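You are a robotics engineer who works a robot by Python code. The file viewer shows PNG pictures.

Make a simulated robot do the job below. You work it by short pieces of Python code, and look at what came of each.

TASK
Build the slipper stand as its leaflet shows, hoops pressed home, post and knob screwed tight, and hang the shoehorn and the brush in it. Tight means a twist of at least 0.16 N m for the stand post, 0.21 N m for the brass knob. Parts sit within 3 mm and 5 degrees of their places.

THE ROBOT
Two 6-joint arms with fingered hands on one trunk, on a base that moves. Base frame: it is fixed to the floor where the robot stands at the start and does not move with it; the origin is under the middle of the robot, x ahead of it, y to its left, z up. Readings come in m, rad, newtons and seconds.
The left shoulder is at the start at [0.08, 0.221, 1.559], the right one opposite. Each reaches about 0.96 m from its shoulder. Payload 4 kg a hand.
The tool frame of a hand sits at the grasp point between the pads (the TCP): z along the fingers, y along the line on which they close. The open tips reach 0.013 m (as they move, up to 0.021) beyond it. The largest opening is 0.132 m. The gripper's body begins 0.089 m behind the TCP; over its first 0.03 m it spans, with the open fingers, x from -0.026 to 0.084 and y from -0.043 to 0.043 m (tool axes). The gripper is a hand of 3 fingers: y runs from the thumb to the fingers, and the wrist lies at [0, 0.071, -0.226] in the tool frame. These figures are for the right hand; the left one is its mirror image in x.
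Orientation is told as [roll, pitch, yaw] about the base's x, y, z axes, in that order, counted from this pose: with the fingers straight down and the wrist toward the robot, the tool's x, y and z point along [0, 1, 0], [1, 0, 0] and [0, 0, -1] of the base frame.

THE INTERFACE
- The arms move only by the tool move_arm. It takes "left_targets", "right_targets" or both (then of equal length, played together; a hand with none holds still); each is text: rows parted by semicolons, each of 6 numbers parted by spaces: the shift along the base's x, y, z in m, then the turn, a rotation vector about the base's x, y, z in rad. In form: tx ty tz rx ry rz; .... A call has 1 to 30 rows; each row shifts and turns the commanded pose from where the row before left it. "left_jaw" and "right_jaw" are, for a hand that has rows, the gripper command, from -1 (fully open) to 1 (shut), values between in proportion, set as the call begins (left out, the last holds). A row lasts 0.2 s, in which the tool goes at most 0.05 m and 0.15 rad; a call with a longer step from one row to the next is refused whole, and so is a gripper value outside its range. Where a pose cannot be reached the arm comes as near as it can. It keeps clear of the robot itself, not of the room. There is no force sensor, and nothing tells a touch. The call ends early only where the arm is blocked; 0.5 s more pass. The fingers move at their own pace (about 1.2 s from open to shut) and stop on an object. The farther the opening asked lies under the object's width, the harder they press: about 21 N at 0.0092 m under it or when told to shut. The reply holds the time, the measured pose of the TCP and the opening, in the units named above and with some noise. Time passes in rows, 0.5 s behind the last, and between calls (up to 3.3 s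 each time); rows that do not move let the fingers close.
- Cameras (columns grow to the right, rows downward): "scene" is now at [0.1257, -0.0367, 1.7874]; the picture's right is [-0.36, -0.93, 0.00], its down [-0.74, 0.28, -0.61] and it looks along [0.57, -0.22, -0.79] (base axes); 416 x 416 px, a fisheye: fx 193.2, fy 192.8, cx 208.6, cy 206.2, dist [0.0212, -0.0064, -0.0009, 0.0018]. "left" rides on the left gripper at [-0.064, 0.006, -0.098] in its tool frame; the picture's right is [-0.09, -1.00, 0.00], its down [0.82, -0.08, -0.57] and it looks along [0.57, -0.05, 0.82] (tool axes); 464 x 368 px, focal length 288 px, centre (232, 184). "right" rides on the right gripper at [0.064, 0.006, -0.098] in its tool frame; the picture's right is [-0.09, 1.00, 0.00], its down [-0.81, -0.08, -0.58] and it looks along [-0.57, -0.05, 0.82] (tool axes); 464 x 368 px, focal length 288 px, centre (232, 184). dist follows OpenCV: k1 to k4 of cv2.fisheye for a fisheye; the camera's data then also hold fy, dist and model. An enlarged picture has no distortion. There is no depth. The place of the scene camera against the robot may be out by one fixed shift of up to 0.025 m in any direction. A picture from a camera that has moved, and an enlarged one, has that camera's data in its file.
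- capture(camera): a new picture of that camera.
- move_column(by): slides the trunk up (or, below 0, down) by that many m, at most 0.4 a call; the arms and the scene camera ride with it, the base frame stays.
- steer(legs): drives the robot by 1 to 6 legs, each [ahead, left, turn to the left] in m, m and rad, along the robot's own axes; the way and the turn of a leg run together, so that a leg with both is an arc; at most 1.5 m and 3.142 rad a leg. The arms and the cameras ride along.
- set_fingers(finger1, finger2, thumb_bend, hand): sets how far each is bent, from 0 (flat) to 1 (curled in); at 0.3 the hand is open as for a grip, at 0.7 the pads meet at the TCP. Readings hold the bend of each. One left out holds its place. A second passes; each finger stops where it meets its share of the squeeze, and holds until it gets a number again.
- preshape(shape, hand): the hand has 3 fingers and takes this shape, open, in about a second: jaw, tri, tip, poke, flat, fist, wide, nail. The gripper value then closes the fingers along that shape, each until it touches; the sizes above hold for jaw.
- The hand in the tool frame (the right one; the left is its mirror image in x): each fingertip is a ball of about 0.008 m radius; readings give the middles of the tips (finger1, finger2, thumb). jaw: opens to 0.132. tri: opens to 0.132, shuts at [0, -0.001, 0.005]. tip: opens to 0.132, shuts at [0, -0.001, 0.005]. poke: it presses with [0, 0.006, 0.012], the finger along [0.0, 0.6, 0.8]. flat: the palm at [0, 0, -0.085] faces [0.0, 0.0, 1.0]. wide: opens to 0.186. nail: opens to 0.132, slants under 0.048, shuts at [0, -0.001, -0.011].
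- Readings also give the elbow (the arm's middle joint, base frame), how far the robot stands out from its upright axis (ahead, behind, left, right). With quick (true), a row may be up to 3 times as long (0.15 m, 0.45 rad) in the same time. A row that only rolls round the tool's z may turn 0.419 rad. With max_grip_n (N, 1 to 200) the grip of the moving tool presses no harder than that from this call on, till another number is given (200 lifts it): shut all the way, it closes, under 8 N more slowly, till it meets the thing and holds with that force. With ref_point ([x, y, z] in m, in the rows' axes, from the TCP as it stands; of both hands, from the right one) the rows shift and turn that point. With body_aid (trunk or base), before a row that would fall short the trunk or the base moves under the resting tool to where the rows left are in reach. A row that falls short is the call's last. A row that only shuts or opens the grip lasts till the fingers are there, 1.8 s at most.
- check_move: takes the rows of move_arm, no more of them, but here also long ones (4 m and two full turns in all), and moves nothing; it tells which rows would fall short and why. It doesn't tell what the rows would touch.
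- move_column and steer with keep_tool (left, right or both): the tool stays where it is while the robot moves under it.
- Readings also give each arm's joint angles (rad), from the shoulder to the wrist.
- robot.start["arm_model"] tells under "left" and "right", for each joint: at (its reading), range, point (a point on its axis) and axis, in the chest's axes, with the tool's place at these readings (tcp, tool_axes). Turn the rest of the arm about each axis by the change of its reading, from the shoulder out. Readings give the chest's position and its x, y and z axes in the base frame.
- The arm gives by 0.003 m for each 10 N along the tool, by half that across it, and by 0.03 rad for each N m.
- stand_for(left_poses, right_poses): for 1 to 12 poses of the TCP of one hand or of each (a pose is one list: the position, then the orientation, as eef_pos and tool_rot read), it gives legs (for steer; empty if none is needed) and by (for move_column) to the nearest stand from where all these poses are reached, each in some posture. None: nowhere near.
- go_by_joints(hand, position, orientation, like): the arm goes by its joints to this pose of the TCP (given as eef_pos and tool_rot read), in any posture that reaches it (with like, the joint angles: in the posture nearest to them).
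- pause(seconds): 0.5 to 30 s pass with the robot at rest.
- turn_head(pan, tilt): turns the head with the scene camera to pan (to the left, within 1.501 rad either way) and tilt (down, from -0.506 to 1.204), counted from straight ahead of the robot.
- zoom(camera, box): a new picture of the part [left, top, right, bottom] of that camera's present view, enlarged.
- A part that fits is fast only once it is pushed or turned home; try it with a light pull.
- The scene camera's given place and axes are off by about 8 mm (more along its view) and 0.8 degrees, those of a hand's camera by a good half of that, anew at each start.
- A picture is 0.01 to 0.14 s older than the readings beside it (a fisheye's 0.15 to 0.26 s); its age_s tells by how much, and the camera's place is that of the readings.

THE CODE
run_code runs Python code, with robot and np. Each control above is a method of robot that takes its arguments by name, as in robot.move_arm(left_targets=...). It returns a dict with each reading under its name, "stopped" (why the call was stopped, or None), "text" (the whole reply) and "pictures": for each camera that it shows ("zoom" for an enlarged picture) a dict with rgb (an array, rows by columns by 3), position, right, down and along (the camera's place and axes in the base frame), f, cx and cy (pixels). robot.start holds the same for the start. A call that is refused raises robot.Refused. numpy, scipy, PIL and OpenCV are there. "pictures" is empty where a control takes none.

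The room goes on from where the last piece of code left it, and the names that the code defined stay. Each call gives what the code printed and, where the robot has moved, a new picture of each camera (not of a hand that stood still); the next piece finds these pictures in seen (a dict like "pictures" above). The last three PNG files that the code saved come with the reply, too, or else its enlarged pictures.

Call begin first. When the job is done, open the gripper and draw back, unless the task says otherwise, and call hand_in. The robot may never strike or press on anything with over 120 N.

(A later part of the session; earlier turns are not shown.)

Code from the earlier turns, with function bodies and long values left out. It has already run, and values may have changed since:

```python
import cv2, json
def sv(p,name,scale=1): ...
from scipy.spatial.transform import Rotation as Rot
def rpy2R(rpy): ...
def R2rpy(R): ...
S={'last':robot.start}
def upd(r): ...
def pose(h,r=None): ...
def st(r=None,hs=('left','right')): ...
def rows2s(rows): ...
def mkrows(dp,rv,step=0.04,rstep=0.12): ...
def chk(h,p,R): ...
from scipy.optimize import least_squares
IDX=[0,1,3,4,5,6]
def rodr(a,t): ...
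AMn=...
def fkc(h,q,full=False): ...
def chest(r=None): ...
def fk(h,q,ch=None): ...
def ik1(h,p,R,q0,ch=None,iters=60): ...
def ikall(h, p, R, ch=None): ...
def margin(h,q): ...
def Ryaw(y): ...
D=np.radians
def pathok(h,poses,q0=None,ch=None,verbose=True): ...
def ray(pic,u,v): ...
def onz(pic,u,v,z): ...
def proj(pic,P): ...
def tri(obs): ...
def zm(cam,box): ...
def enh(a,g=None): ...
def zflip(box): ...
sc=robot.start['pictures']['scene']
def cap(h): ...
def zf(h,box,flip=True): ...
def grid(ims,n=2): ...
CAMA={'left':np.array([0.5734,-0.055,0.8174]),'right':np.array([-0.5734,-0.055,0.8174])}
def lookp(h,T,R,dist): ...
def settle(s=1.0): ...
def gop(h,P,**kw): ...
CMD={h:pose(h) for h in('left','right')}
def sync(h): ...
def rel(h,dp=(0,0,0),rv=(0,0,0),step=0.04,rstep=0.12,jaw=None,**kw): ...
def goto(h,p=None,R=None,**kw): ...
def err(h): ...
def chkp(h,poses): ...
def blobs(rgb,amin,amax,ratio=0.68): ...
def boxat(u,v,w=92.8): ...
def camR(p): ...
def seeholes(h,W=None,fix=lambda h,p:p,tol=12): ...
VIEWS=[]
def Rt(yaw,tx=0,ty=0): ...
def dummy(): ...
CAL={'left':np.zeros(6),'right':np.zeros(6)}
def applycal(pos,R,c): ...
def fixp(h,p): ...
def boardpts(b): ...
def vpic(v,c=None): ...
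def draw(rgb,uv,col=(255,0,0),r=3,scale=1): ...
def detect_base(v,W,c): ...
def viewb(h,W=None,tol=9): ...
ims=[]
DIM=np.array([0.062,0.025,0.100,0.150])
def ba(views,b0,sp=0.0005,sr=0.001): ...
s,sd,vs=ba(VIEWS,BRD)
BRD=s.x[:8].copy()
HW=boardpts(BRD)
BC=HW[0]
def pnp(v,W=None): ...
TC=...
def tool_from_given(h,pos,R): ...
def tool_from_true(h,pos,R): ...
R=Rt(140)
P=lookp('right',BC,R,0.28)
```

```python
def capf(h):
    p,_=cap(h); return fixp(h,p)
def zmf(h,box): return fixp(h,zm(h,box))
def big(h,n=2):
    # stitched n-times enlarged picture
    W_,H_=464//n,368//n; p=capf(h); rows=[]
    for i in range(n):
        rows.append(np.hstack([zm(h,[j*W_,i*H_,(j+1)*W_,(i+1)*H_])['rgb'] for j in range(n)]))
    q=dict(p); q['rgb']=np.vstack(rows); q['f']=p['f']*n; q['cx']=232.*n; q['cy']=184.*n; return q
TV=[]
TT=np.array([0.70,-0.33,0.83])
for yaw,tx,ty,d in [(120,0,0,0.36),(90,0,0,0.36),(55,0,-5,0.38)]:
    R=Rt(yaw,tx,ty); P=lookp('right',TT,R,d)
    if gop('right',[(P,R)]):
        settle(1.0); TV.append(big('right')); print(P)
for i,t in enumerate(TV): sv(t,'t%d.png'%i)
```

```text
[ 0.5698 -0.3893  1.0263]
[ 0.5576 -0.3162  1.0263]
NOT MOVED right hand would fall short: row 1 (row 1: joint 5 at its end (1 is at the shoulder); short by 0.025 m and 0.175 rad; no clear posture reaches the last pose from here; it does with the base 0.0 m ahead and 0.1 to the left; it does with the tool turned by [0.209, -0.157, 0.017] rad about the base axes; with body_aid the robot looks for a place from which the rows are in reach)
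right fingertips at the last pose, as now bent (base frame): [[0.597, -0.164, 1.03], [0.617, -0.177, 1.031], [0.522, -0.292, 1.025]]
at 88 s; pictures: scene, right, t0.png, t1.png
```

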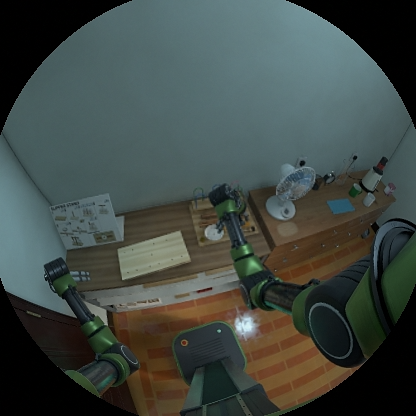

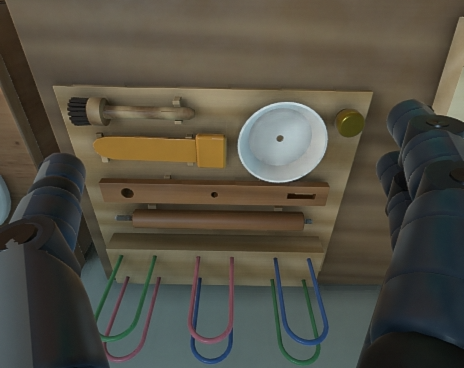

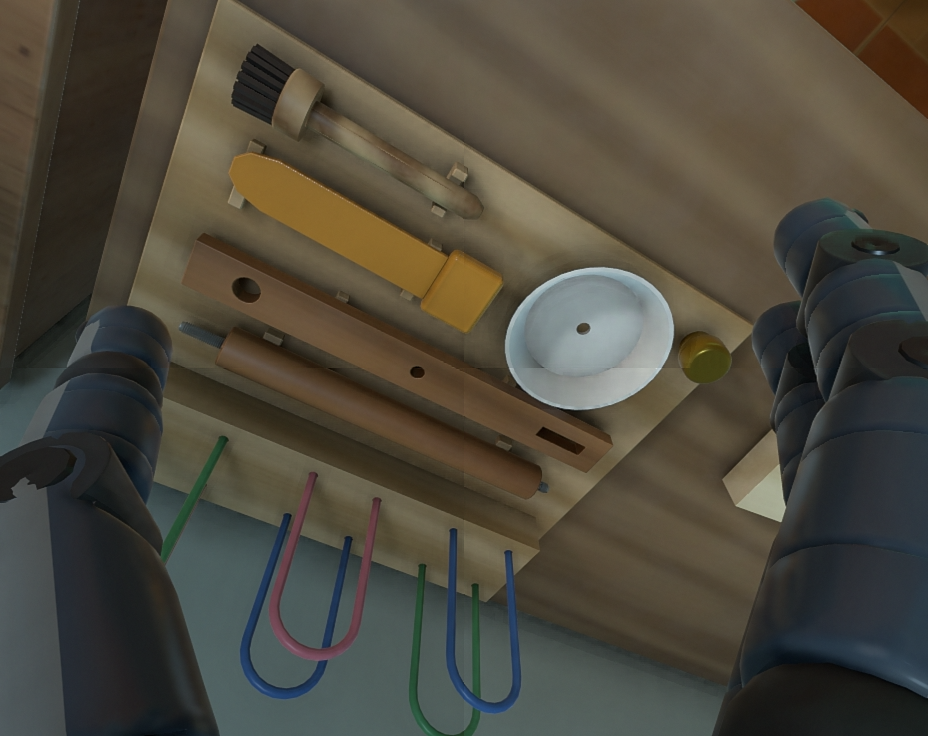

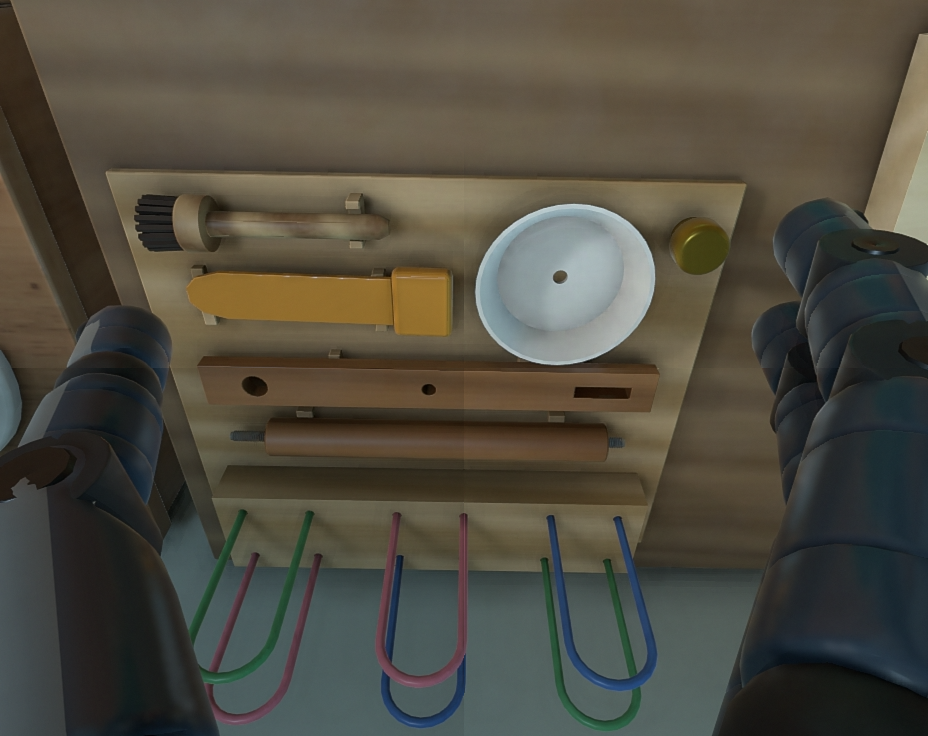

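```python
F=dict(dishhole=((583.5,328.5),(560,277)),barC=((417.5,372),(429,389.5)),barBrush=((246.5,290),(254.5,386)),barSlot=((561,440),(602.5,393)),
 postLong=((180,327),(231,436)),postShort=((548,488),(623,443)),trayFL=((752,324),(745,184)),trayFR=((221,-1),(106,171)),
 blueF_L=((508.5,552),(618,519)),blueF_R=((453.5,530),(550.5,517.5)),pinkF_L=((377,499),(464,515.5)),pinkF_R=((313.5,474),(397,514.5)),greenF_L=((224,438),(309.5,513)),
 greenB_L=((475.5,585),(607.5,561)),greenB_R=((422.5,566),(544.5,560)),blueB_R=((287.5,515),(400,557)),
 hornTip=((230,168),(187,292)),brushTip=((482,211),(390,227)),knobTop=((708,363),(703,249)),blockL=((540,549),(648,505)),
 barcorner=((612,444),(657,374)),barcorner2=((182,283),(208,405)),bluetop=((486,706),(621,684)),pinktop=((318,654),(419,681)))
FP={}
for k,(a,b) in F.items():
    P,e=tri([(TV[0],*a),(TV[1],*b)]); FP[k]=P; print(k,P,e)
print('base front',onz(sc,205,322,0.25),onz(sc,205,322,0.15))
```

```text
dishhole [ 0.6552 -0.2667  0.8084] [0.0007, 0.0007]
barC [ 0.7229 -0.3553  0.8245] [0.0008, 0.0008]
barBrush [ 0.7103 -0.4709  0.8255] [0.0006, 0.0006]
barSlot [ 0.7344 -0.2399  0.8248] [0.0011, 0.0011]
postLong [ 0.7578 -0.5044  0.8193] [0.0003, 0.0003]
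postShort [ 0.7834 -0.2223  0.8217] [0.0012, 0.0012]
trayFL [ 0.6105 -0.1583  0.7944] [0.0014, 0.0014]
trayFR [ 0.5716 -0.5211  0.805 ] [0.0005, 0.0005]
blueF_L [ 0.8458 -0.2251  0.8381] [0.001, 0.001]
blueF_R [ 0.8402 -0.2761  0.8383] [0.0009, 0.0009]
pinkF_L [ 0.8344 -0.3413  0.837 ] [0.001, 0.001]
pinkF_R [ 0.8285 -0.3917  0.8379] [0.0009, 0.0009]
greenF_L [ 0.8203 -0.457   0.8391] [0.001, 0.001]
greenB_L [ 0.8967 -0.2301  0.8377] [0.001, 0.001]
greenB_R [ 0.8912 -0.2809  0.8383] [0.0008, 0.0008]
blueB_R [ 0.8799 -0.3972  0.8372] [0.0009, 0.0009]
hornTip [ 0.6461 -0.4982  0.8132] [0.001, 0.001]
brushTip [ 0.6088 -0.3638  0.823 ] [0.0013, 0.0013]
knobTop [ 0.6354 -0.189   0.8266] [0.0007, 0.0007]
blockL [ 0.8321 -0.204   0.8379] [0.0011, 0.0011]
barcorner [ 0.7215 -0.2054  0.8253] [0.0008, 0.0008]
barcorner2 [ 0.7215 -0.5062  0.8273] [0.0012, 0.0012]
bluetop [ 0.8452 -0.2489  0.9604] [0.0006, 0.0006]
pinktop [ 0.8138 -0.3632  0.9706] [0.0005, 0.0005]
base front [ 0.2254 -0.0466  0.25  ] [ 0.2318 -0.0473  0.15  ]
at 88 s; pictures: none, as the robot has not moved
```

```python
def Rfrom(z,y):
    z=np.array(z,float); z/=np.linalg.norm(z); y=np.array(y,float); y-=z*(y@z); y/=np.linalg.norm(y); return np.array([np.cross(y,z),y,z]).T
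Rr=Rt(180); Pr=np.array([0.55,-0.08,1.02])
Rl=Rt(-180,-45,0); print(Rl, Rl@CAMA['left'])
Pl=lookp('left',Pr+[0,0,0.04],Rl,0.27); print(Pl)
print(chkp('right',[(Pr,Rr)])); print(chkp('left',[([0.52,0.30,1.05],Rt(-140,-20,0)),(Pl,Rl)]))
```

```text
[[ 0.     -1.      0.    ]
 [-0.7071 -0.     -0.7071]
 [ 0.7071  0.     -0.7071]] [ 0.055  -0.9834 -0.1725]
[0.5412 0.071  1.0825]
every row is in reach
right fingertips at the last pose, as now bent (base frame): [[0.476, -0.093, 1.015], [0.476, -0.069, 1.015], [0.625, -0.082, 1.017]]
every row is in reach
left fingertips at the last pose, as now bent (base frame): [[0.466, 0.073, 1.069], [0.466, 0.056, 1.086], [0.615, 0.065, 1.078]]
at 88 s; pictures: scene
```

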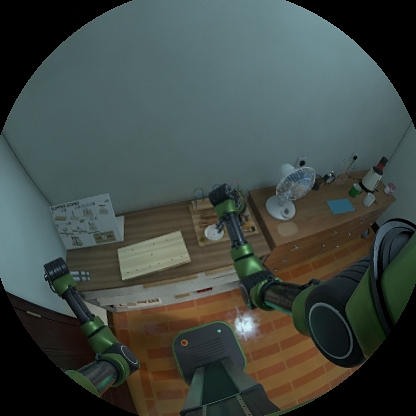

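```python
gop('right',[(Pr,Rr)]); gop('left',[([0.52,0.30,1.05],Rt(-140,-20,0)),(Pl,Rl)])
def jaw(h,v,n=1,**kw):
    return upd(robot.move_arm(**{h+'_targets':'; '.join(['0 0 0 0 0 0']*n),h+'_jaw':float(v)},**kw))
ims=[]
for j in (-1,0.15,0.55,0.9):
    r=jaw('right',j); r=settle(0.5); print(j,r['right_finger_gap'],r['right_fingertips'],r['right_bend'])
    z=zmf('left',[116,60,348,244]); ims.append(enh(z['rgb'])[::-1,::-1])
sv(grid(ims),'a.png',1.5)
```

```text
-1 0.1319 [[0.0123, 0.0737, 0.0047], [-0.0116, 0.0732, 0.0045], [0.0001, -0.0751, 0.0042]] [0.3, 0.3, 0.3]
0.15 0.056 [[0.012, 0.0363, 0.0046], [-0.012, 0.0361, 0.005], [-0.0002, -0.0364, 0.004]] [0.53, 0.53, 0.53]
0.55 0.0286 [[0.0116, 0.0228, 0.0058], [-0.0116, 0.023, 0.0057], [-0.0002, -0.0244, 0.0039]] [0.61, 0.61, 0.61]
0.9 0.0067 [[0.0122, 0.0112, 0.0053], [-0.012, 0.0105, 0.0055], [-0.0002, -0.0117, 0.0045]] [0.68, 0.68, 0.68]
at 103 s; pictures: scene, right, left, a.png
```

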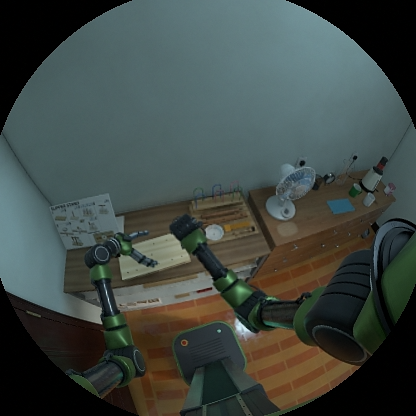

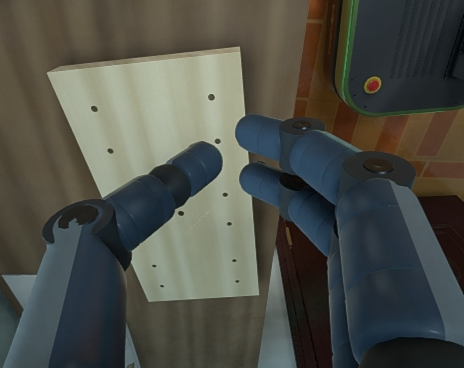

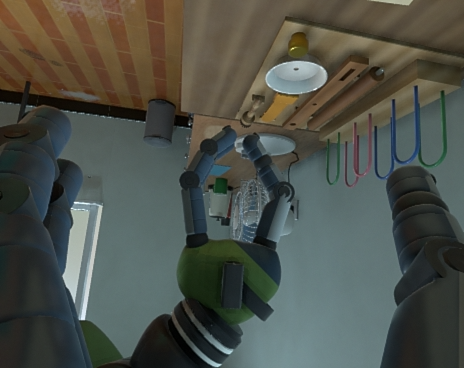

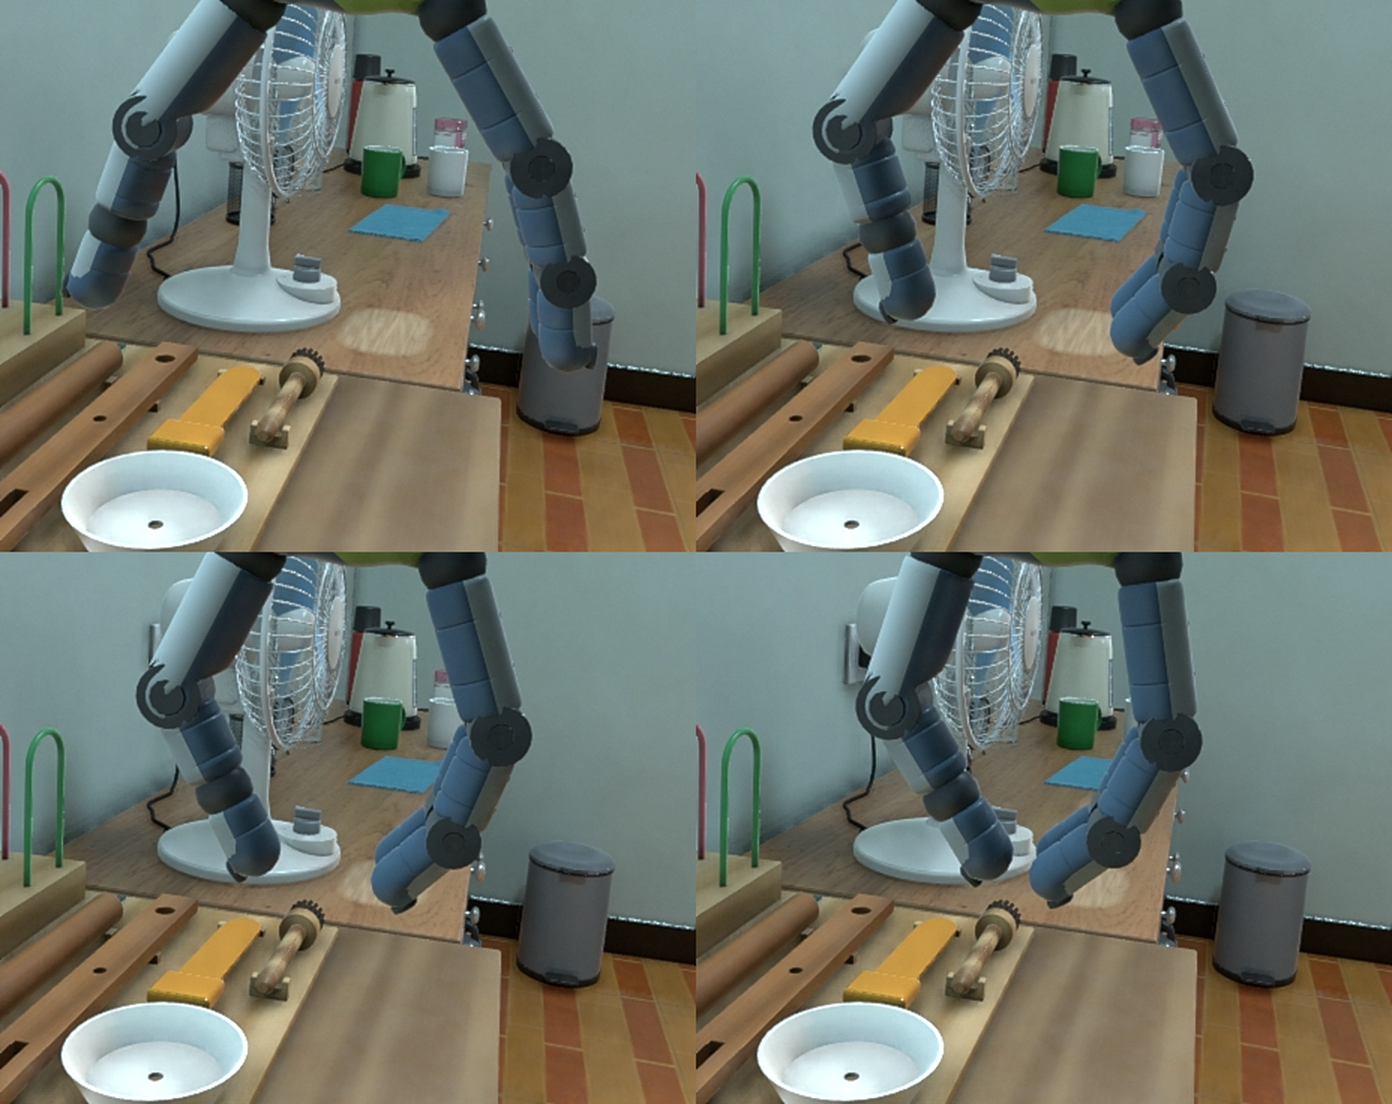

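```python
def wrap(a): return (a+np.pi)%(2*np.pi)-np.pi
def angabout(a,u,v):
    u=u-a*(a@u); v=v-a*(a@v); return np.arctan2(a@np.cross(u,v),u@v)
def aik(h,p,R,ch=None,lim=True):
    c,Rc=ch or chest(); m=AMn[h]; pt=Rc.T@(np.array(p)-c); Rt_=Rc.T@R
    ax=[a/np.linalg.norm(a) if np.linalg.norm(a)>0 else a for a in m['ax']]; P=m['pt']; at=m['at']; lo,hi=m['rng'].T
    W=pt+Rt_@(m['R'].T@(P[5]-m['tcp']))
    d0=angabout(ax[0],P[5]-P[0],W-P[0]); R0_=rodr(ax[0],d0); Wl=R0_.T@(W-P[0])+P[0]
    a=ax[1]; pl=lambda v:v-a*(a@v)
    u=pl(P[3]-P[1]); v=pl(P[5]-P[3]); w=pl(Wl-P[1]); L1,L2,L=map(np.linalg.norm,(u,v,w))
    cs=(L*L-L1*L1-L2*L2)/(2*L1*L2)
    if abs(cs)>1: return []
    out=[]
    for sg in(1,-1):
        d3=wrap(sg*np.arccos(cs)-angabout(ax[3],u,v)); R3=rodr(ax[3],d3)
        if not lo[3]<=at[3]+d3<=hi[3]: continue
        d1=angabout(a,u+R3@v,w); R1=rodr(a,d1)
        M=(R0_@R1@R3).T@Rt_@m['R'].T; t=M@ax[6]
        a4,a5,a6=ax[4],ax[5],ax[6]; k=a4@a5
        al=((a4@t)-k*(a5@a6))/(1-k*k); be=((a5@a6)-k*(a4@t))/(1-k*k); g2=1-al*al-be*be-2*al*be*k
        if g2<0: continue
        for s2 in(1,-1):
            n=np.cross(a4,a5); z=al*a4+be*a5+s2*np.sqrt(g2)*n/np.linalg.norm(n)
            d5=angabout(a5,a6,z); d4=angabout(a4,z,t); N=(rodr(a4,d4)@rodr(a5,d5)).T@M
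            d6=angabout(a6,a5,N@a5)
            q=wrap(at+np.array([d0,d1,0,d3,d4,d5,d6]))
            if not lim or np.all((q>=lo-1e-6)&(q<=hi+1e-6)): out.append(q)
    return out
def pathq(h,poses,q0=None,ch=None,verbose=True,start=None):
    q=np.array(q0 if q0 is not None else S['last'][h+'_joint angles'],float)
    pc,Rc=start or fk(h,q,ch); worst=9; Q=[q]
    for i,(p,R) in enumerate(poses):
        p=np.array(p); rv=Rot.from_matrix(R@Rc.T).as_rotvec()
        n=max(1,int(np.linalg.norm(p-pc)/0.02),int(np.linalg.norm(rv)/0.06))
        for k in range(1,n+1):
            ss=aik(h,pc+(p-pc)*k/n,Rot.from_rotvec(rv*k/n).as_matrix()@Rc,ch)
            ss=sorted(ss,key=lambda s:np.abs(s-q).max())
            if not ss or np.abs(ss[0]-q).max()>0.9:
                if verbose: print('fail seg',i,k,'/',n,np.round(q[IDX],2))
                return None
            q=ss[0]; Q.append(q); worst=min(worst,margin(h,q))
        pc,Rc=p,R
    if verbose: print('ok; min margin %.2f'%worst,np.round(q[IDX],2))
    return Q
for h in('left','right'): print(aik(h,*pose(h)),S['last'][h+'_joint angles'])
def CH(x,y,z,th=0): return np.array([x+0.004,y,z]),Rot.from_rotvec([0,0,th]).as_matrix()
def yawrange(h,p,ch,tilt=np.eye(3)):
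    s=''
    for yaw in range(0,360,15):
        ss=[q for q in aik(h,p,tilt@Ryaw(D(yaw)),ch) if q[5]<0]
        s+='#' if ss and margin(h,ss[0])>0.06 else '.'
    return s
print('        yaw 0     90    180   270')
for bx,by,bz in [(0,0,1.56),(0.0,0,1.40),(0.1,0,1.56),(0.1,0,1.4),(0.12,-0.05,1.3),(0.12,-0.1,1.35)]:
    ch=CH(bx,by,bz); print(bx,by,bz)
    for n,h,p in [('hoopBR','right',[0.87,-0.49,0.96]),('hoopBL','right',[0.894,-0.255,0.96]),('post','right',[0.77,-0.36,0.82]),('brdFR','right',[0.57,-0.025,0.96]),('brdBL','right',[0.695,0.225,0.96]),('topR','right',[0.633,0.1,1.10]),('topL','left',[0.633,0.1,1.10])]:
        print('  %-9s'%n,yawrange(h,p,ch))
```

```text
[array([ 0.0089,  0.0326,  0.    ,  1.8032,  0.6683, -1.079 , -2.9289]), array([ 0.0089,  0.0326,  0.    ,  1.8032, -2.4731,  1.0792,  0.2125])] [0.016, 0.024, 0.0, 1.817, 0.672, -1.086, -2.93]
[array([-0.3316,  0.1261,  0.    ,  1.7104, -0.23  , -1.1765, -2.7916])] [-0.34, 0.117, 0.0, 1.726, -0.236, -1.183, -2.786]
        yaw 0     90    180   270
0 0 1.56
  hoopBR    ........................
  hoopBL    ........................
  post      ........................
  brdFR     .....########.#########.
  brdBL     ........................
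  topR      ......########.########.
  topL      .....######.######......
0.0 0 1.4
  hoopBR    ........................
  hoopBL    ........................
  post      ........................
  brdFR     ........#####..#####....
  brdBL     ........................
  topR      .........#####.#####....
  topL      .......####..###........
0.1 0 1.56
  hoopBR    ........................
  hoopBL    ........................
  post      ........................
  brdFR     .......#######.#######..
  brdBL     ..............#.#.......
  topR      ........######..#####...
  topL      ......#####.#####.......
0.1 0 1.4
  hoopBR    ........###.##..........
  hoopBL    ........####.####.......
  post      .....######.#######.....
  brdFR     .........#####.####.....
  brdBL     .........######.#####...
  topR      ...........###..###.....
  topL      .........#...#..........
0.12 -0.05 1.3
  hoopBR    .....######.#####.......
  hoopBL    ......######.######.....
  post      .....######..######.....
  brdFR     ...........###..##......
  brdBL     .........######.######..
  topR      .............#..##......
  topL      ........................
0.12 -0.1 1.35
  hoopBR    .....######.######......
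  hoopBL    .......#####..#####.....
  post      ....########.#######....
  brdFR     ..........####..####....
  brdBL     ............###.####....
  topR      ...........###..####....
  topL      ........................
at 103 s; pictures: none, as the robot has not moved
```

```python
def yawrange2(h,p,ch,tilt=np.eye(3),stp=10):
    s=''
    for yaw in range(0,360,stp):
        ss=[q for q in aik(h,p,tilt@Ryaw(D(yaw)),ch) if q[5]<0]
        s+=('+' if ss[0][6]>0 else '-') if ss and margin(h,ss[0])>0.05 else '.'
    return s
print('                0        90       180      270')
for h,bys in (('left',(0,0.1,0.2)),('right',(0,0.1))):
  for by in bys:
    for bx in(0.05,0,-0.04,-0.08,-0.12):
        print('%5s %5.2f %4.1f'%(h,bx,by),yawrange2(h,[0.633,0.1,1.055],CH(bx,by,1.58)))
print('post pick')
for bx,by,bz in[(0.05,-0.2,1.35),(0.08,-0.2,1.4),(0.05,-0.25,1.35),(0.0,-0.2,1.25),(0.08,-0.25,1.4)]:
    print(bx,by,bz,yawrange2('right',[0.771,-0.355,0.826],CH(bx,by,bz)))
r=robot.turn_head(pan=-0.5,tilt=1.2); upd(r)
z=zm('scene',[110,110,310,310]); sv(z,'a.png',2); zb=z
```

```text
0        90       180      270
 left  0.05  0.0 .......+++++++++..----------........
 left  0.00  0.0 ......++++++++++..-----------.......
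 left -0.04  0.0 ....++++++++++++..-------------.....
 left -0.08  0.0 ........+++++++++.---------.........
 left -0.12  0.0 ...........++++++.------............
 left  0.05  0.1 .....++++++++++..----------.........
 left  0.00  0.1 ..+++++++++++++..--------------.....
 left -0.04  0.1 ......++++++++++.----------.........
 left -0.08  0.1 .........+++++++.-------............
 left -0.12  0.1 .............+++.----...............
 left  0.05  0.2 .+++++++++++++..--------------......
 left  0.00  0.2 ......+++++++++.---------...........
 left -0.04  0.2 .........++++++.-------.............
 left -0.08  0.2 ............+++.----................
 left -0.12  0.2 ....................................
right  0.05  0.0 .......--------------..+++++++++++++
right  0.00  0.0 ...........----------.++++++++++....
right -0.04  0.0 ..............-------.+++++++.......
right -0.08  0.0 .................---..+++...........
right -0.12  0.0 ....................................
right  0.05  0.1 ..........----------..++++++++++....
right  0.00  0.1 ......--------------..+++++++++++++.
right -0.04  0.1 ..........----------.++++++++++.....
right -0.08  0.1 .............-------.+++++++........
right -0.12  0.1 ................----.+++............
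post pick
0.05 -0.2 1.35 .........---------..+++++++++.......
0.08 -0.2 1.4 .........---------..+++++++++.......
0.05 -0.25 1.35 ..........---------.+++++++++.......
0.0 -0.2 1.25 ..........--------..++++++++........
0.08 -0.25 1.4 ..........---------.+++++++++.......
at 104 s; pictures: scene, a.png
```

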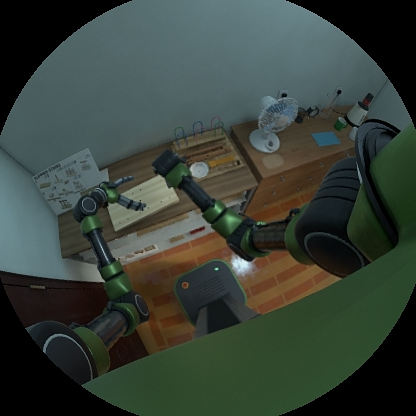

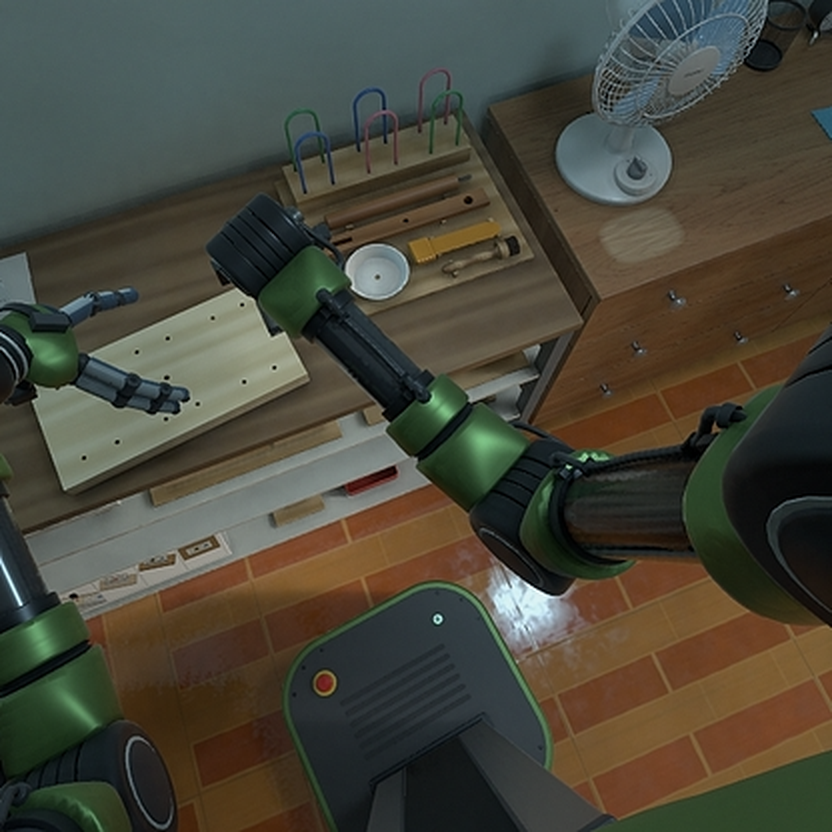

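```python
upd(robot.turn_head(pan=-0.2,tilt=0.9))
print('edge',onz(zb,583/2,325/2,0.80),onz(zb,100/2,500/2,0.80))
c,_=chest()
for off,R in [((0.42,0.33,-0.15),Rt(-120,0,-70)),((0.45,0.33,-0.2),Rt(-120,0,-60)),((0.45,0.30,-0.2),Rt(-140,0,-60))]:
    print(off,end=' '); Q=pathq('left',[([0.55,0.25,1.15],Rt(-150,-20,-20)),(c+off,R)])
    if Q: print('   elbow',fkc('left',Q[-1],True)[2][2],'wrist',fkc('left',Q[-1],True)[2][4])
ch=CH(0.06,-0.25,1.38)
Rg=Rt(174); Pg=np.array([0.771,-0.355,0.826])
q=aik('right',Pg,Rg,ch); print(q)
Rside=Rfrom([1,0,0],[0,-1,0])
Q=pathq('right',[(Pg+[0,0,0.06],Rg),(Pg+[-0.12,0,0.22],Rg),(Pg+[-0.12,0,0.25],Rt(150,0,-30)),(Pg+[-0.15,0,0.25],Rside)],q[0],ch)
for bz in(1.4,1.45,1.5,1.55):
  for ang in(0,20,40):
    print(bz,ang,[np.round(x[IDX],2) for x in aik('right',[0.633,0.1,0.96],Rot.from_rotvec([0,0,D(ang)]).as_matrix()@Rside,CH(0.0,0.1,bz))],)
  print(yawrange2('left',[0.633,0.1,1.055],CH(0,0.1,bz)))
```

```text
edge [ 0.394  -0.5241  0.8   ] [0.4956 0.2659 0.8   ]
(0.42, 0.33, -0.15) fail seg 1 7 / 15 [ 0.28 -0.19  2.53  0.   -1.11 -2.43]
(0.45, 0.33, -0.2) fail seg 1 8 / 13 [ 0.27 -0.19  2.55 -0.1  -1.13 -2.36]
(0.45, 0.3, -0.2) fail seg 1 7 / 12 [ 0.21 -0.2   2.53 -0.07 -1.06 -2.52]
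[array([-0.2141,  0.5584,  0.    ,  1.0279, -0.2521, -0.9318, -2.7405])]
fail seg 3 18 / 37 [-0.51 -0.1   2.2  -0.85 -0.67 -2.96]
1.4 0 [array([-0.43, -0.04,  1.54,  1.84, -0.28, -0.28]), array([-0.43, -0.04,  1.54, -1.3 ,  0.28,  2.86])]
1.4 20 [array([-0.21, -0.01,  1.5 ,  1.64, -0.84, -0.11])]
1.4 40 [array([-0.05,  0.14,  1.32,  1.6 , -1.35, -0.11])]
........+++++++...-------...........
1.45 0 [array([-0.43, -0.01,  1.35,  2.26, -0.35, -0.72]), array([-0.43, -0.01,  1.35, -0.88,  0.35,  2.42])]
1.45 20 [array([-0.21,  0.03,  1.3 ,  1.78, -0.87, -0.31]), array([-0.21,  0.03,  1.3 , -1.36,  0.87,  2.83])]
1.45 40 [array([-0.05,  0.19,  1.11,  1.63, -1.36, -0.28]), array([-0.05,  0.19,  1.11, -1.51,  1.36,  2.86])]
.......++++++++..---------..........
1.5 0 [array([-0.43,  0.06,  1.11,  2.53, -0.48, -1.01]), array([-0.43,  0.06,  1.11, -0.62,  0.48,  2.13])]
1.5 20 [array([-0.21,  0.1 ,  1.06,  1.91, -0.91, -0.53]), array([-0.21,  0.1 ,  1.06, -1.23,  0.91,  2.61])]
1.5 40 [array([-0.05,  0.28,  0.81,  1.68, -1.37, -0.49]), array([-0.05,  0.28,  0.81, -1.47,  1.37,  2.65])]
......+++++++++..----------.........
1.55 0 [array([-0.43,  0.17,  0.78,  2.69, -0.66, -1.21]), array([-0.43,  0.17,  0.78, -0.45,  0.66,  1.93])]
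1.55 20 [array([-0.21,  0.22,  0.71,  2.06, -1.  , -0.78]), array([-0.21,  0.22,  0.71, -1.08,  1.01,  2.36])]
1.55 40 []
.....++++++++++..-----------......+.
at 105 s; pictures: scene
```

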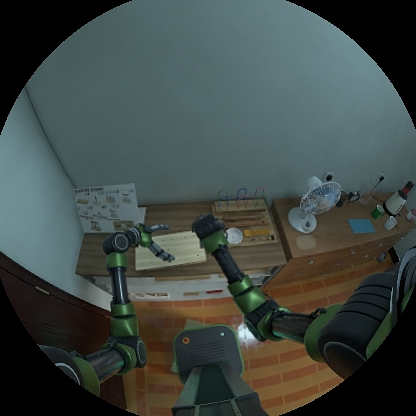

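```python
TH=D(-6.2); UX=np.array([np.cos(TH),np.sin(TH),0]); UY=np.array([-np.sin(TH),np.cos(TH),0])
print('wall',onz(TV[1],700,571,0.80)@UX,onz(TV[1],640,569,0.80)@UX,'front',np.array([0.4956,0.2659,0])@UX,np.array([0.394,-0.524,0])@UX,[ (k,round(FP[k]@UX,4),round(FP[k]@UY,4)) for k in FP])
def boxd(P,lo,hi,rot=True):
    Q=np.c_[P@UX,P@UY,P[:,2]] if rot else P
    d=np.maximum(np.array(lo)-Q,Q-np.array(hi)); return np.linalg.norm(np.maximum(d,0),axis=1)+np.minimum(d.max(1),0)
OBS={'table':([0.45,-0.55,0],[0.96,0.85,0.80],True),'wall':([0.96,-3,0],[2,3,3],True),'lwall':([-1,0.76,0],[2,3,3],True),
 'cab':([0.42,-1.8,0],[0.96,-0.55,0.84],True),'fan':([0.55,-0.85,0.8],[0.85,-0.53,1.25],True),'rack':([0.85,-0.45,0.8],[0.93,-0.11,0.97],True),
 'tray':([0.62,-0.46,0.8],[0.95,-0.09,0.84],True),'leaf':([0.76,0.33,0.8],[0.96,0.78,1.10],True),'board':([0.543,-0.085,0.8],[0.723,0.283,0.831],False)}
HELD={'left':[], 'right':[]}
def spheres(h,q,ch=None,gap=None):
    c,Rc=ch or chest(); p,R,pts,_=fkc(h,q,True); sg=1 if h=='right' else -1
    g=(S['last'][h+'_finger_gap'] if gap is None else gap)/2
    E,W=pts[2],pts[4]; L=[(E,0.07)]+[(E+(W-E)*t,0.055) for t in(0.2,0.4,0.6,0.8)]+[(W,0.06)]
    T=[((0,0.035,-0.18),0.045),((0,0,-0.12),0.047),((sg*0.068,0.006,-0.105),0.025)]
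    for x,y in((0.012,1),(-0.012,1),(0,-1)): T+=[((x,y*(g+0.008),0.005),0.009),((x,y*(0.030+0.7*g),-0.012),0.011),((x,y*(0.038+0.4*g),-0.04),0.012)]
    T+=HELD[h]; L+=[(p+R@np.array(a),r) for a,r in T]
    return np.array([c+Rc@a for a,r in L]),np.array([r for a,r in L])
def clear(h,Q,ch=None,skip=(),other=True,gap=None):
    best={}
    o='left' if h=='right' else 'right'; Po,ro=spheres(o,S['last'][o+'_joint angles'],ch)
    for q in Q:
        P,r=spheres(h,q,ch,gap)
        for n,(lo,hi,rot) in OBS.items():
            if n not in skip: best[n]=min(best.get(n,9),(boxd(P,lo,hi,rot)-r).min())
        if other: best['arm']=min(best.get('arm',9),(np.linalg.norm(P[:,None]-Po[None],axis=2)-r[:,None]-ro[None]).min())
    return {k:round(float(v),3) for k,v in sorted(best.items(),key=lambda kv:kv[1])[:4]}
def curq(h): return np.array(S['last'][h+'_joint angles'],float)
def nearq(h,p,R,q=None,ch=None):
    q=curq(h) if q is None else q; ss=aik(h,p,R,ch)
    return min(ss,key=lambda s:np.abs(s-q).sum()) if ss else None
def jpath(h,qs,q0=None,n=None):
    q=curq(h) if q0 is None else q0; Q=[q]
    for qt in qs:
        n=1
        while True:
            seg=[q+(qt-q)*k/n for k in range(n+1)]; F_=[fkc(h,x) for x in seg]
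            if max(np.linalg.norm(a[0]-b[0]) for a,b in zip(F_,F_[1:]))<0.035 and max(Rot.from_matrix(a[1]@b[1].T).magnitude() for a,b in zip(F_,F_[1:]))<0.11 and np.abs(qt-q).max()/n<0.15: break
            n+=1
        Q+=seg[1:]; q=qt
    return Q
def follow(h,poses,**kw):
    p0,R0_=CMD[h]; rows=[]
    for p,R in poses:
        dp=p-p0; rv=Rot.from_matrix(R@R0_.T).as_rotvec(); rows+=mkrows(dp,rv,0.048,0.145); p0,R0_=p,R
    for i in range(0,len(rows),30):
        r=upd(robot.move_arm(**{h+'_targets':rows2s(rows[i:i+30])},**kw))
        if r['stopped']: print('STOPPED',r['stopped']); sync(h); return False
    CMD[h]=(p0,R0_); return True
def goj(h,targets,minc=0.02,skip=(),dry=False,**kw):
    qs=[];q=curq(h)
    for t in targets:
        q=nearq(h,*t,q) if isinstance(t,tuple) else np.array(t,float)
        if q is None: print('no ik',t[0]); return False
        qs.append(q)
    Q=jpath(h,qs); cl=clear(h,Q[1:],skip=skip); print(h,len(Q),'rows',cl,np.round(q[IDX],2))
    if dry or min(cl.values())<minc: 
        if not dry: print('NOT MOVED')
        return False
    poses=[fk(h,x) for x in Q[1:]]
    if isinstance(targets[-1],tuple): poses[-1]=(np.array(targets[-1][0],float),targets[-1][1])
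    return follow(h,poses,**kw)
QPARK={'left':np.array([0.25,0.35,0,2.2,0.0,-1.1,-2.0]),'right':np.array([0.25,0.35,0,2.2,0.0,-1.1,-2.0])}
for h in QPARK: print(h,fkc(h,QPARK[h]),fkc(h,QPARK[h],True)[2][2:5:2])
goj('left',[QPARK['left']],dry=True)
```

```text
wall 0.979768714623725 0.9787014118052769 front 0.46398418906244804 0.4482871421950483 [('dishhole', np.float64(0.6802), np.float64(-0.1944)), ('barC', np.float64(0.7571), np.float64(-0.2752)), ('barBrush', np.float64(0.757), np.float64(-0.3914)), ('barSlot', np.float64(0.756), np.float64(-0.1592)), ('postLong', np.float64(0.8079), np.float64(-0.4196)), ('postShort', np.float64(0.8028), np.float64(-0.1364)), ('trayFL', np.float64(0.624), np.float64(-0.0915)), ('trayFR', np.float64(0.6246), np.float64(-0.4564)), ('blueF_L', np.float64(0.8652), np.float64(-0.1325)), ('blueF_R', np.float64(0.8651), np.float64(-0.1837)), ('pinkF_L', np.float64(0.8664), np.float64(-0.2492)), ('pinkF_R', np.float64(0.866), np.float64(-0.3)), ('greenF_L', np.float64(0.8649), np.float64(-0.3657)), ('greenB_L', np.float64(0.9163), np.float64(-0.1319)), ('greenB_R', np.float64(0.9163), np.float64(-0.183)), ('blueB_R', np.float64(0.9176), np.float64(-0.2999)), ('hornTip', np.float64(0.6961), np.float64(-0.4255)), ('brushTip', np.float64(0.6445), np.float64(-0.2959)), ('knobTop', np.float64(0.6521), np.float64(-0.1193)), ('blockL', np.float64(0.8492), np.float64(-0.1129)), ('barcorner', np.float64(0.7394), np.float64(-0.1263)), ('barcorner2', np.float64(0.7719), np.float64(-0.4253)), ('bluetop', np.float64(0.8672), np.float64(-0.1562)), ('pinktop', np.float64(0.8483), np.float64(-0.2731))]
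left (array([ 0.6762,  0.2903, -0.1385]), array([[ 0.2065, -0.4826,  0.8511],
       [-0.3753, -0.8424, -0.3866],
       [ 0.9036, -0.2395, -0.3551]])) [array([ 0.2355,  0.2628, -0.3387]), array([ 0.4501,  0.318 , -0.0754])]
right (array([ 0.6763, -0.2874, -0.1379]), array([[-0.2066, -0.4825,  0.8512],
       [-0.377 ,  0.842 ,  0.3858],
       [-0.9029, -0.2412, -0.3558]])) [array([ 0.2356, -0.2602, -0.3381]), array([ 0.4502, -0.3149, -0.0748])]
left 15 rows {'arm': 0.103, 'leaf': 0.15, 'board': 0.254, 'wall': 0.259} [ 0.25  0.35  2.2   0.   -1.1  -2.  ]
at 105 s; pictures: none, as the robot has not moved
```

```python
OBS['wall']=([0.975,-3,0],[2,3,3],True)
def drive(x,y,th=0.0,**kw):
    bx,by,bt=S['last']['robot x, y, heading']; c,s=np.cos(bt),np.sin(bt); dx,dy=x-bx,y-by
    legs=[[c*dx+s*dy,-s*dx+c*dy,0.0]]
    if abs(th-bt)>0.02: legs.append([0,0,th-bt])
    r=upd(robot.steer(legs=[[float(v) for v in l] for l in legs],**kw))
    if r['stopped']: print('STOPPED',r['stopped'])
    settle(0.5); sync('left'); sync('right'); return r
def column(z,**kw):
    r=upd(robot.move_column(by=float(z-S['last']['chest position'][2]),**kw))
    if r['stopped']: print('STOPPED',r['stopped'])
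    settle(0.5); sync('left'); sync('right'); return r
ok=goj('left',[QPARK['left']])
ok=ok and goj('right',[(np.array([0.66,-0.11,1.20]),Rt(165))])
if ok:
    drive(0.06,-0.25); st(); column(1.38); st()
```

```text
left 15 rows {'arm': 0.103, 'leaf': 0.15, 'board': 0.254, 'wall': 0.274} [ 0.25  0.35  2.2   0.   -1.1  -2.  ]
right 8 rows {'board': 0.198, 'tray': 0.205, 'table': 0.229, 'arm': 0.245} [-0.24  0.55  1.64 -0.31 -1.56 -2.74]
left [0.7373, 0.0327, 1.4158] [1.195, 0.233, -2.097] gap 0.1319 q [0.248, 0.339, 0.0, 2.218, 0.002, -1.108, -1.991]
right [0.7168, -0.3644, 1.1997] [0.002, 0.004, 2.875] gap 0.0067 q [-0.25, 0.538, 0.0, 1.663, -0.323, -1.562, -2.735]
t 113.9 stopped None base [0.0558, -0.2527, -0.007] chest [0.0608, -0.2507, 1.5585]
left [0.7361, 0.0316, 1.2375] [1.195, 0.233, -2.097] gap 0.1319 q [0.248, 0.337, 0.0, 2.215, 0.0, -1.105, -1.991]
right [0.7179, -0.3645, 1.0202] [0.0, 0.003, 2.874] gap 0.0067 q [-0.248, 0.538, 0.0, 1.658, -0.321, -1.56, -2.735]
t 117.0 stopped None base [0.0558, -0.2527, -0.007] chest [0.0614, -0.2507, 1.3801]
at 117 s; pictures: scene, right, left
```

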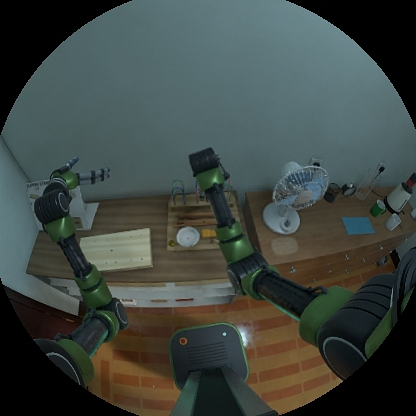

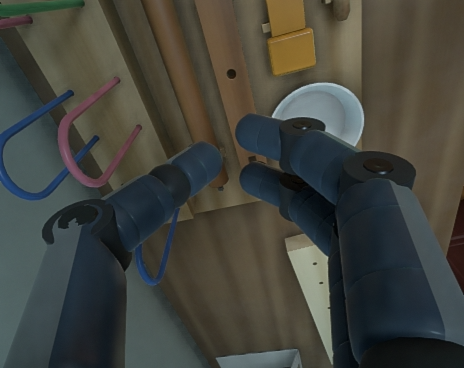

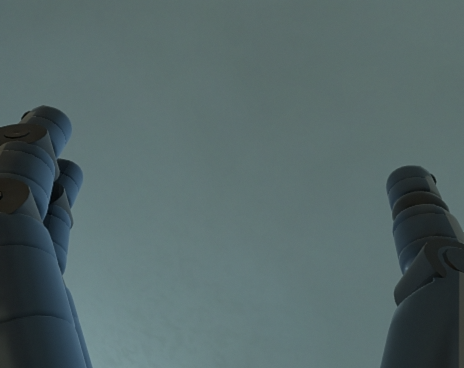

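```python
jaw('right',-1)
TV2=[]
Tp=np.array([0.755,-0.33,0.82])
for yaw,tx,ty,d in [(150,0,0,0.29),(100,0,0,0.27)]:
    R=Rt(yaw,tx,ty); P=lookp('right',Tp,R,d); print(P)
    if goj('right',[(P,R)]):
        settle(1.0); TV2.append(big('right'))
for i,t in enumerate(TV2): 
    a=draw(enh(t['rgb']),proj(t,np.array(list(FP.values()))),r=4); sv(a,'t%d.png'%i)
```

```text
[ 0.6952 -0.4136  0.959 ]
right 4 rows {'rack': 0.031, 'tray': 0.105, 'fan': 0.109, 'table': 0.145} [-0.19  0.42  1.64 -0.43 -1.51 -2.53]
[ 0.664  -0.3371  0.9427]
right 10 rows {'rack': 0.047, 'tray': 0.086, 'fan': 0.122, 'table': 0.126} [-0.38  0.53  1.41 -0.76 -1.98 -1.67]
at 124 s; pictures: scene, right, t0.png, t1.png
```

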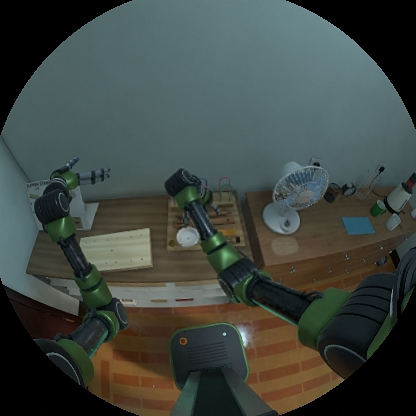

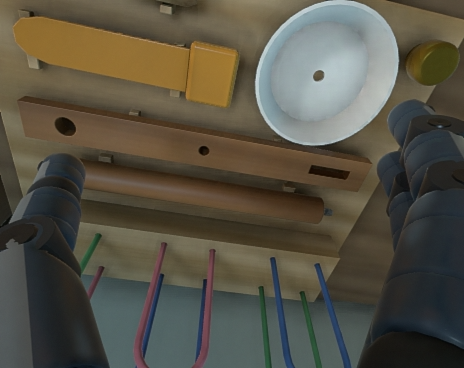

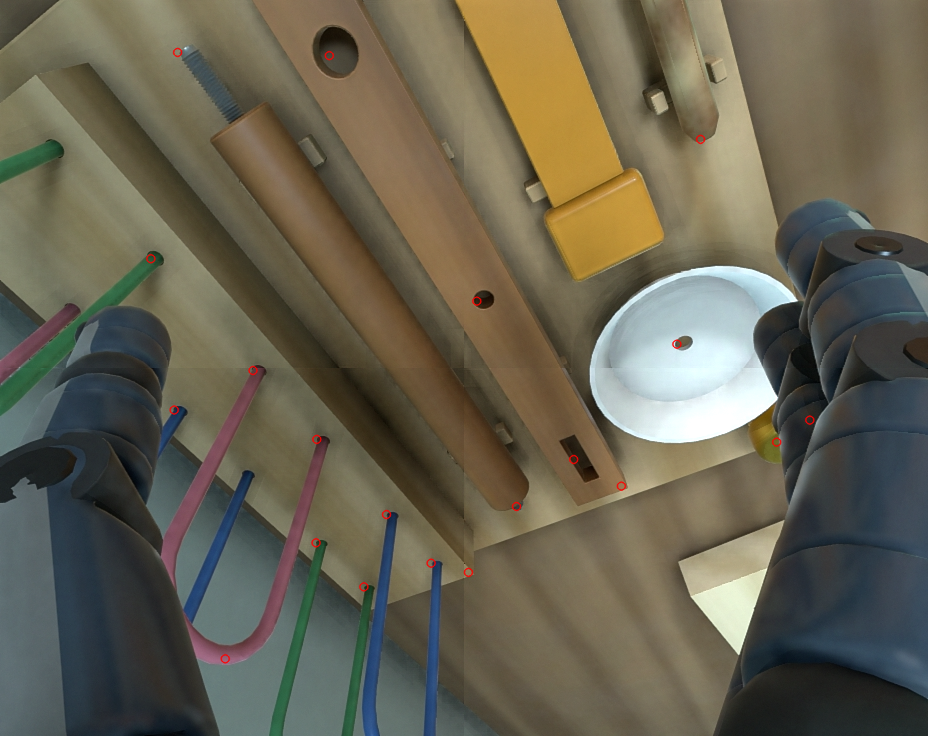

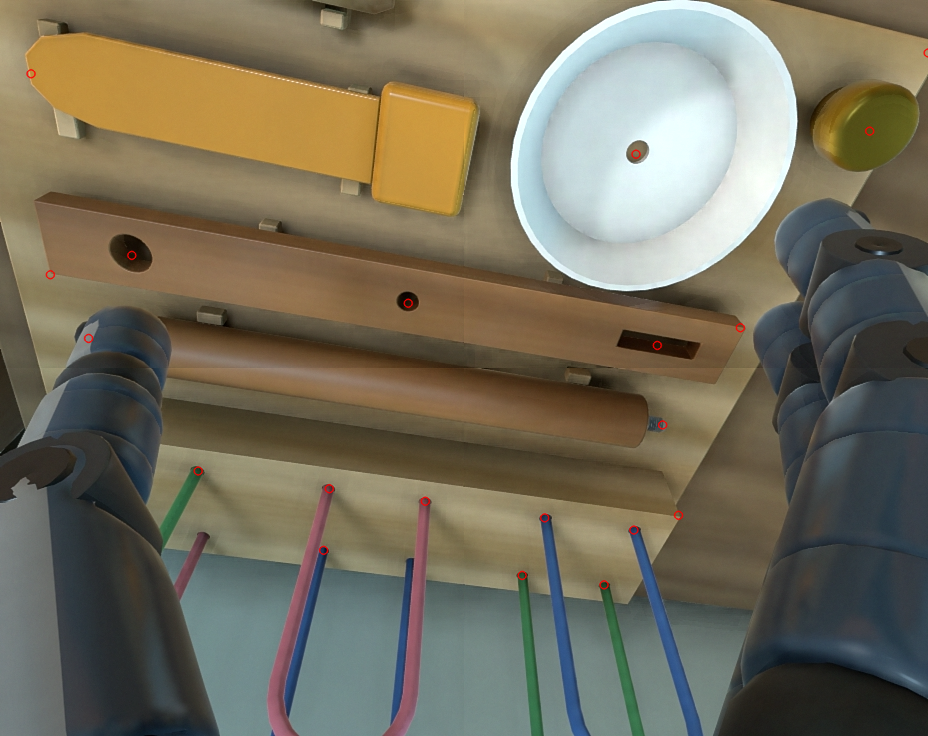

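```python
F2=dict(dishhole=((684,343),(637.5,152)),barC=((484,299.5),(408,301)),barBrush=((336,52),(130.5,253)),barSlot=((579.5,459),(658.5,345)),
 postLong=((187,47),None),postShort=(None,(664,425)),blueF_L=((436.5,564),(635,530)),blueF_R=((392,515),(545.5,517)),pinkF_L=((323,440),(425.5,501)),pinkF_R=((259.5,370.5),(328.5,488)),
 greenF_L=((156,258.5),(197.5,470)),greenB_L=((368.5,588),(604,585)),greenB_R=((321.5,543),(522.5,575)),blueB_R=((181,410),(323,549.5)),brushTip=((704,141),None),blockL=((473,572),(679,515)),
 barcorner=((627,487),(744,329)),barcorner2=(None,(46,273)),hornTip=(None,(25,71)),knobTop=(None,(870,131)))
TVA=TV+TV2
names=[k for k in F2]
def obsof(k): return [(i,uv) for i,uv in enumerate(list(F[k])+list(F2[k])) if uv is not None]
def adj(p,e):
    q=dict(p); R=Rot.from_rotvec(e[3:]).as_matrix()@camR(p); q.update(position=p['position']+e[:3],right=R[:,0],down=R[:,1],along=R[:,2]); return q
def res(x):
    E=x[:24].reshape(4,6); P=x[24:].reshape(-1,3); ps=[adj(p,e) for p,e in zip(TVA,E)]; out=[]
    for k,pt in zip(names,P):
        for i,uv in obsof(k): out+=list((proj(ps[i],pt)-uv)/1.0)
    return np.r_[out,(E[:,:3]/0.0007).ravel(),(E[:,3:]/0.0015).ravel()]
s=least_squares(res,np.r_[np.zeros(24),np.array([FP[k] for k in names]).ravel()],loss='soft_l1',x_scale=1e-3)
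print(s.x[:24].reshape(4,6)*1000,np.sqrt(np.mean(s.fun**2)))
TVB=[adj(p,e) for p,e in zip(TVA,s.x[:24].reshape(4,6))]
for k,pt in zip(names,s.x[24:].reshape(-1,3)): FP[k]=pt; print('%-10s'%k,pt,'U %.4f %.4f'%(pt@UX,pt@UY))
def T2W(a,b,z): return a*UX+b*UY+np.array([0,0,z])
# post silhouette points
sil=[(2,(270,105)),(2,(213,141)),(2,(400,290)),(2,(355,333)),(3,(300,340)),(3,(290,389)),(3,(600,388)),(3,(590,438)),(1,(400,422)),(1,(400,458))]
a,b=FP['postLong'],FP['postShort']; ax=(b-a)/np.linalg.norm(b-a); print('len',np.linalg.norm(b-a),ax)
for i,uv in sil:
    o,d=ray(TVB[i],*uv); n=np.cross(d,ax); n/=np.linalg.norm(n); print(i,uv,round((a-o)@n,4))
```

```text
[[ 0.1459  0.384   0.1835  1.0812 -0.5899  0.1651]
 [-0.3822 -0.2891 -0.1159 -0.8387  1.3635 -0.8715]
 [ 0.8076  0.1831 -0.1674  0.292  -0.1098 -0.3268]
 [-0.3836 -0.2635  0.1006 -0.4183 -0.3841  0.5027]] 0.5915401306471716
dishhole   [ 0.6531 -0.2679  0.8124] U 0.6782 -0.1958
barC       [ 0.7196 -0.3556  0.8284] U 0.7538 -0.2758
barBrush   [ 0.7077 -0.4699  0.8285] U 0.7543 -0.3907
barSlot    [ 0.7315 -0.2414  0.8285] U 0.7533 -0.1610
postLong   [ 0.7522 -0.5023  0.8251] U 0.8020 -0.4181
postShort  [ 0.7799 -0.2239  0.8256] U 0.7995 -0.1384
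blueF_L    [ 0.8409 -0.227   0.8422] U 0.8604 -0.1349
blueF_R    [ 0.8355 -0.2771  0.842 ] U 0.8605 -0.1853
pinkF_L    [ 0.8293 -0.3415  0.8415] U 0.8613 -0.2500
pinkF_R    [ 0.8233 -0.3913  0.8423] U 0.8608 -0.3001
greenF_L   [ 0.8166 -0.4559  0.8424] U 0.8611 -0.3650
greenB_L   [ 0.891  -0.2322  0.8419] U 0.9109 -0.1346
greenB_R   [ 0.8852 -0.2821  0.8424] U 0.9105 -0.1848
blueB_R    [ 0.8731 -0.3966  0.8421] U 0.9108 -0.3000
brushTip   [ 0.6087 -0.3632  0.8242] U 0.6444 -0.2953
blockL     [ 0.8282 -0.2059  0.841 ] U 0.8456 -0.1153
barcorner  [ 0.719  -0.2069  0.8292] U 0.7371 -0.1280
barcorner2 [ 0.7176 -0.5039  0.8327] U 0.7678 -0.4235
hornTip    [ 0.6438 -0.4956  0.8205] U 0.6935 -0.4231
knobTop    [ 0.6348 -0.19    0.8279] U 0.6516 -0.1203
len 0.279742339440565 [0.0991 0.9951 0.0017]
2 (270, 105) 0.0131
2 (213, 141) -0.0131
2 (400, 290) 0.0139
2 (355, 333) -0.0152
3 (300, 340) 0.0133
3 (290, 389) -0.0103
3 (600, 388) 0.0133
3 (590, 438) -0.0121
1 (400, 422) 0.012
1 (400, 458) -0.0133
at 124 s; pictures: none, as the robot has not moved
```

```python
def fine(h,p=None,R=None,n=2,tol=0.0004,rtol=0.003):
    # trim the commanded pose until the reading meets the target
    p=CMD[h][0] if p is None else np.array(p); R=CMD[h][1] if R is None else R
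    for i in range(n):
        settle(0.7); pm,Rm=pose(h); dp=p-pm; rv=Rot.from_matrix(R@Rm.T).as_rotvec()
        if np.linalg.norm(dp)<tol and np.linalg.norm(rv)<rtol: break
        upd(robot.move_arm(**{h+'_targets':rows2s(mkrows(dp,rv))}))
    else: settle(0.7)
    CMD[h]=(p,R); return err(h)
Rg=Rt(174.3); t_=(-0.225-a@UY)/(ax@UY); Pax=a+ax*t_; print(Pax,Pax@UX)
Pg=Pax+np.array([0,0,0.008])
jaw('right',0.48)
ok=goj('right',[(np.array([0.70,-0.33,1.0]),Rt(150)),(Pg+[0,0,0.17],Rg)],minc=0.015)
print(fine('right')); st(hs=['right'])
p=capf('right')
line=np.array([a+ax*t for t in np.linspace(0,0.28,15)]); down=np.array([Pg+[0,0,z] for z in np.linspace(0,0.17,8)])
sv(draw(draw(enh(p['rgb']),proj(p,line),r=2),proj(p,down),(0,255,0),2),'a.png',2)
```

```text
[ 0.7713 -0.3101  0.8255] 0.800296660325639
right 15 rows {'rack': 0.029, 'tray': 0.097, 'wall': 0.118, 'table': 0.137} [-0.29  0.68  1.34 -0.25 -1.37 -2.79]
(array([-0.8, -0.3, -1.3]), array([-2.8,  2.3, -7.1]))
right [0.7705, -0.3104, 1.0022] [0.003, -0.002, 3.035] gap 0.0335 q [-0.298, 0.672, 0.0, 1.365, -0.26, -1.384, -2.78]
t 133.0 stopped None base [0.0559, -0.2527, -0.007] chest [0.0608, -0.2508, 1.3809]
at 133 s; pictures: scene, right, a.png
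```

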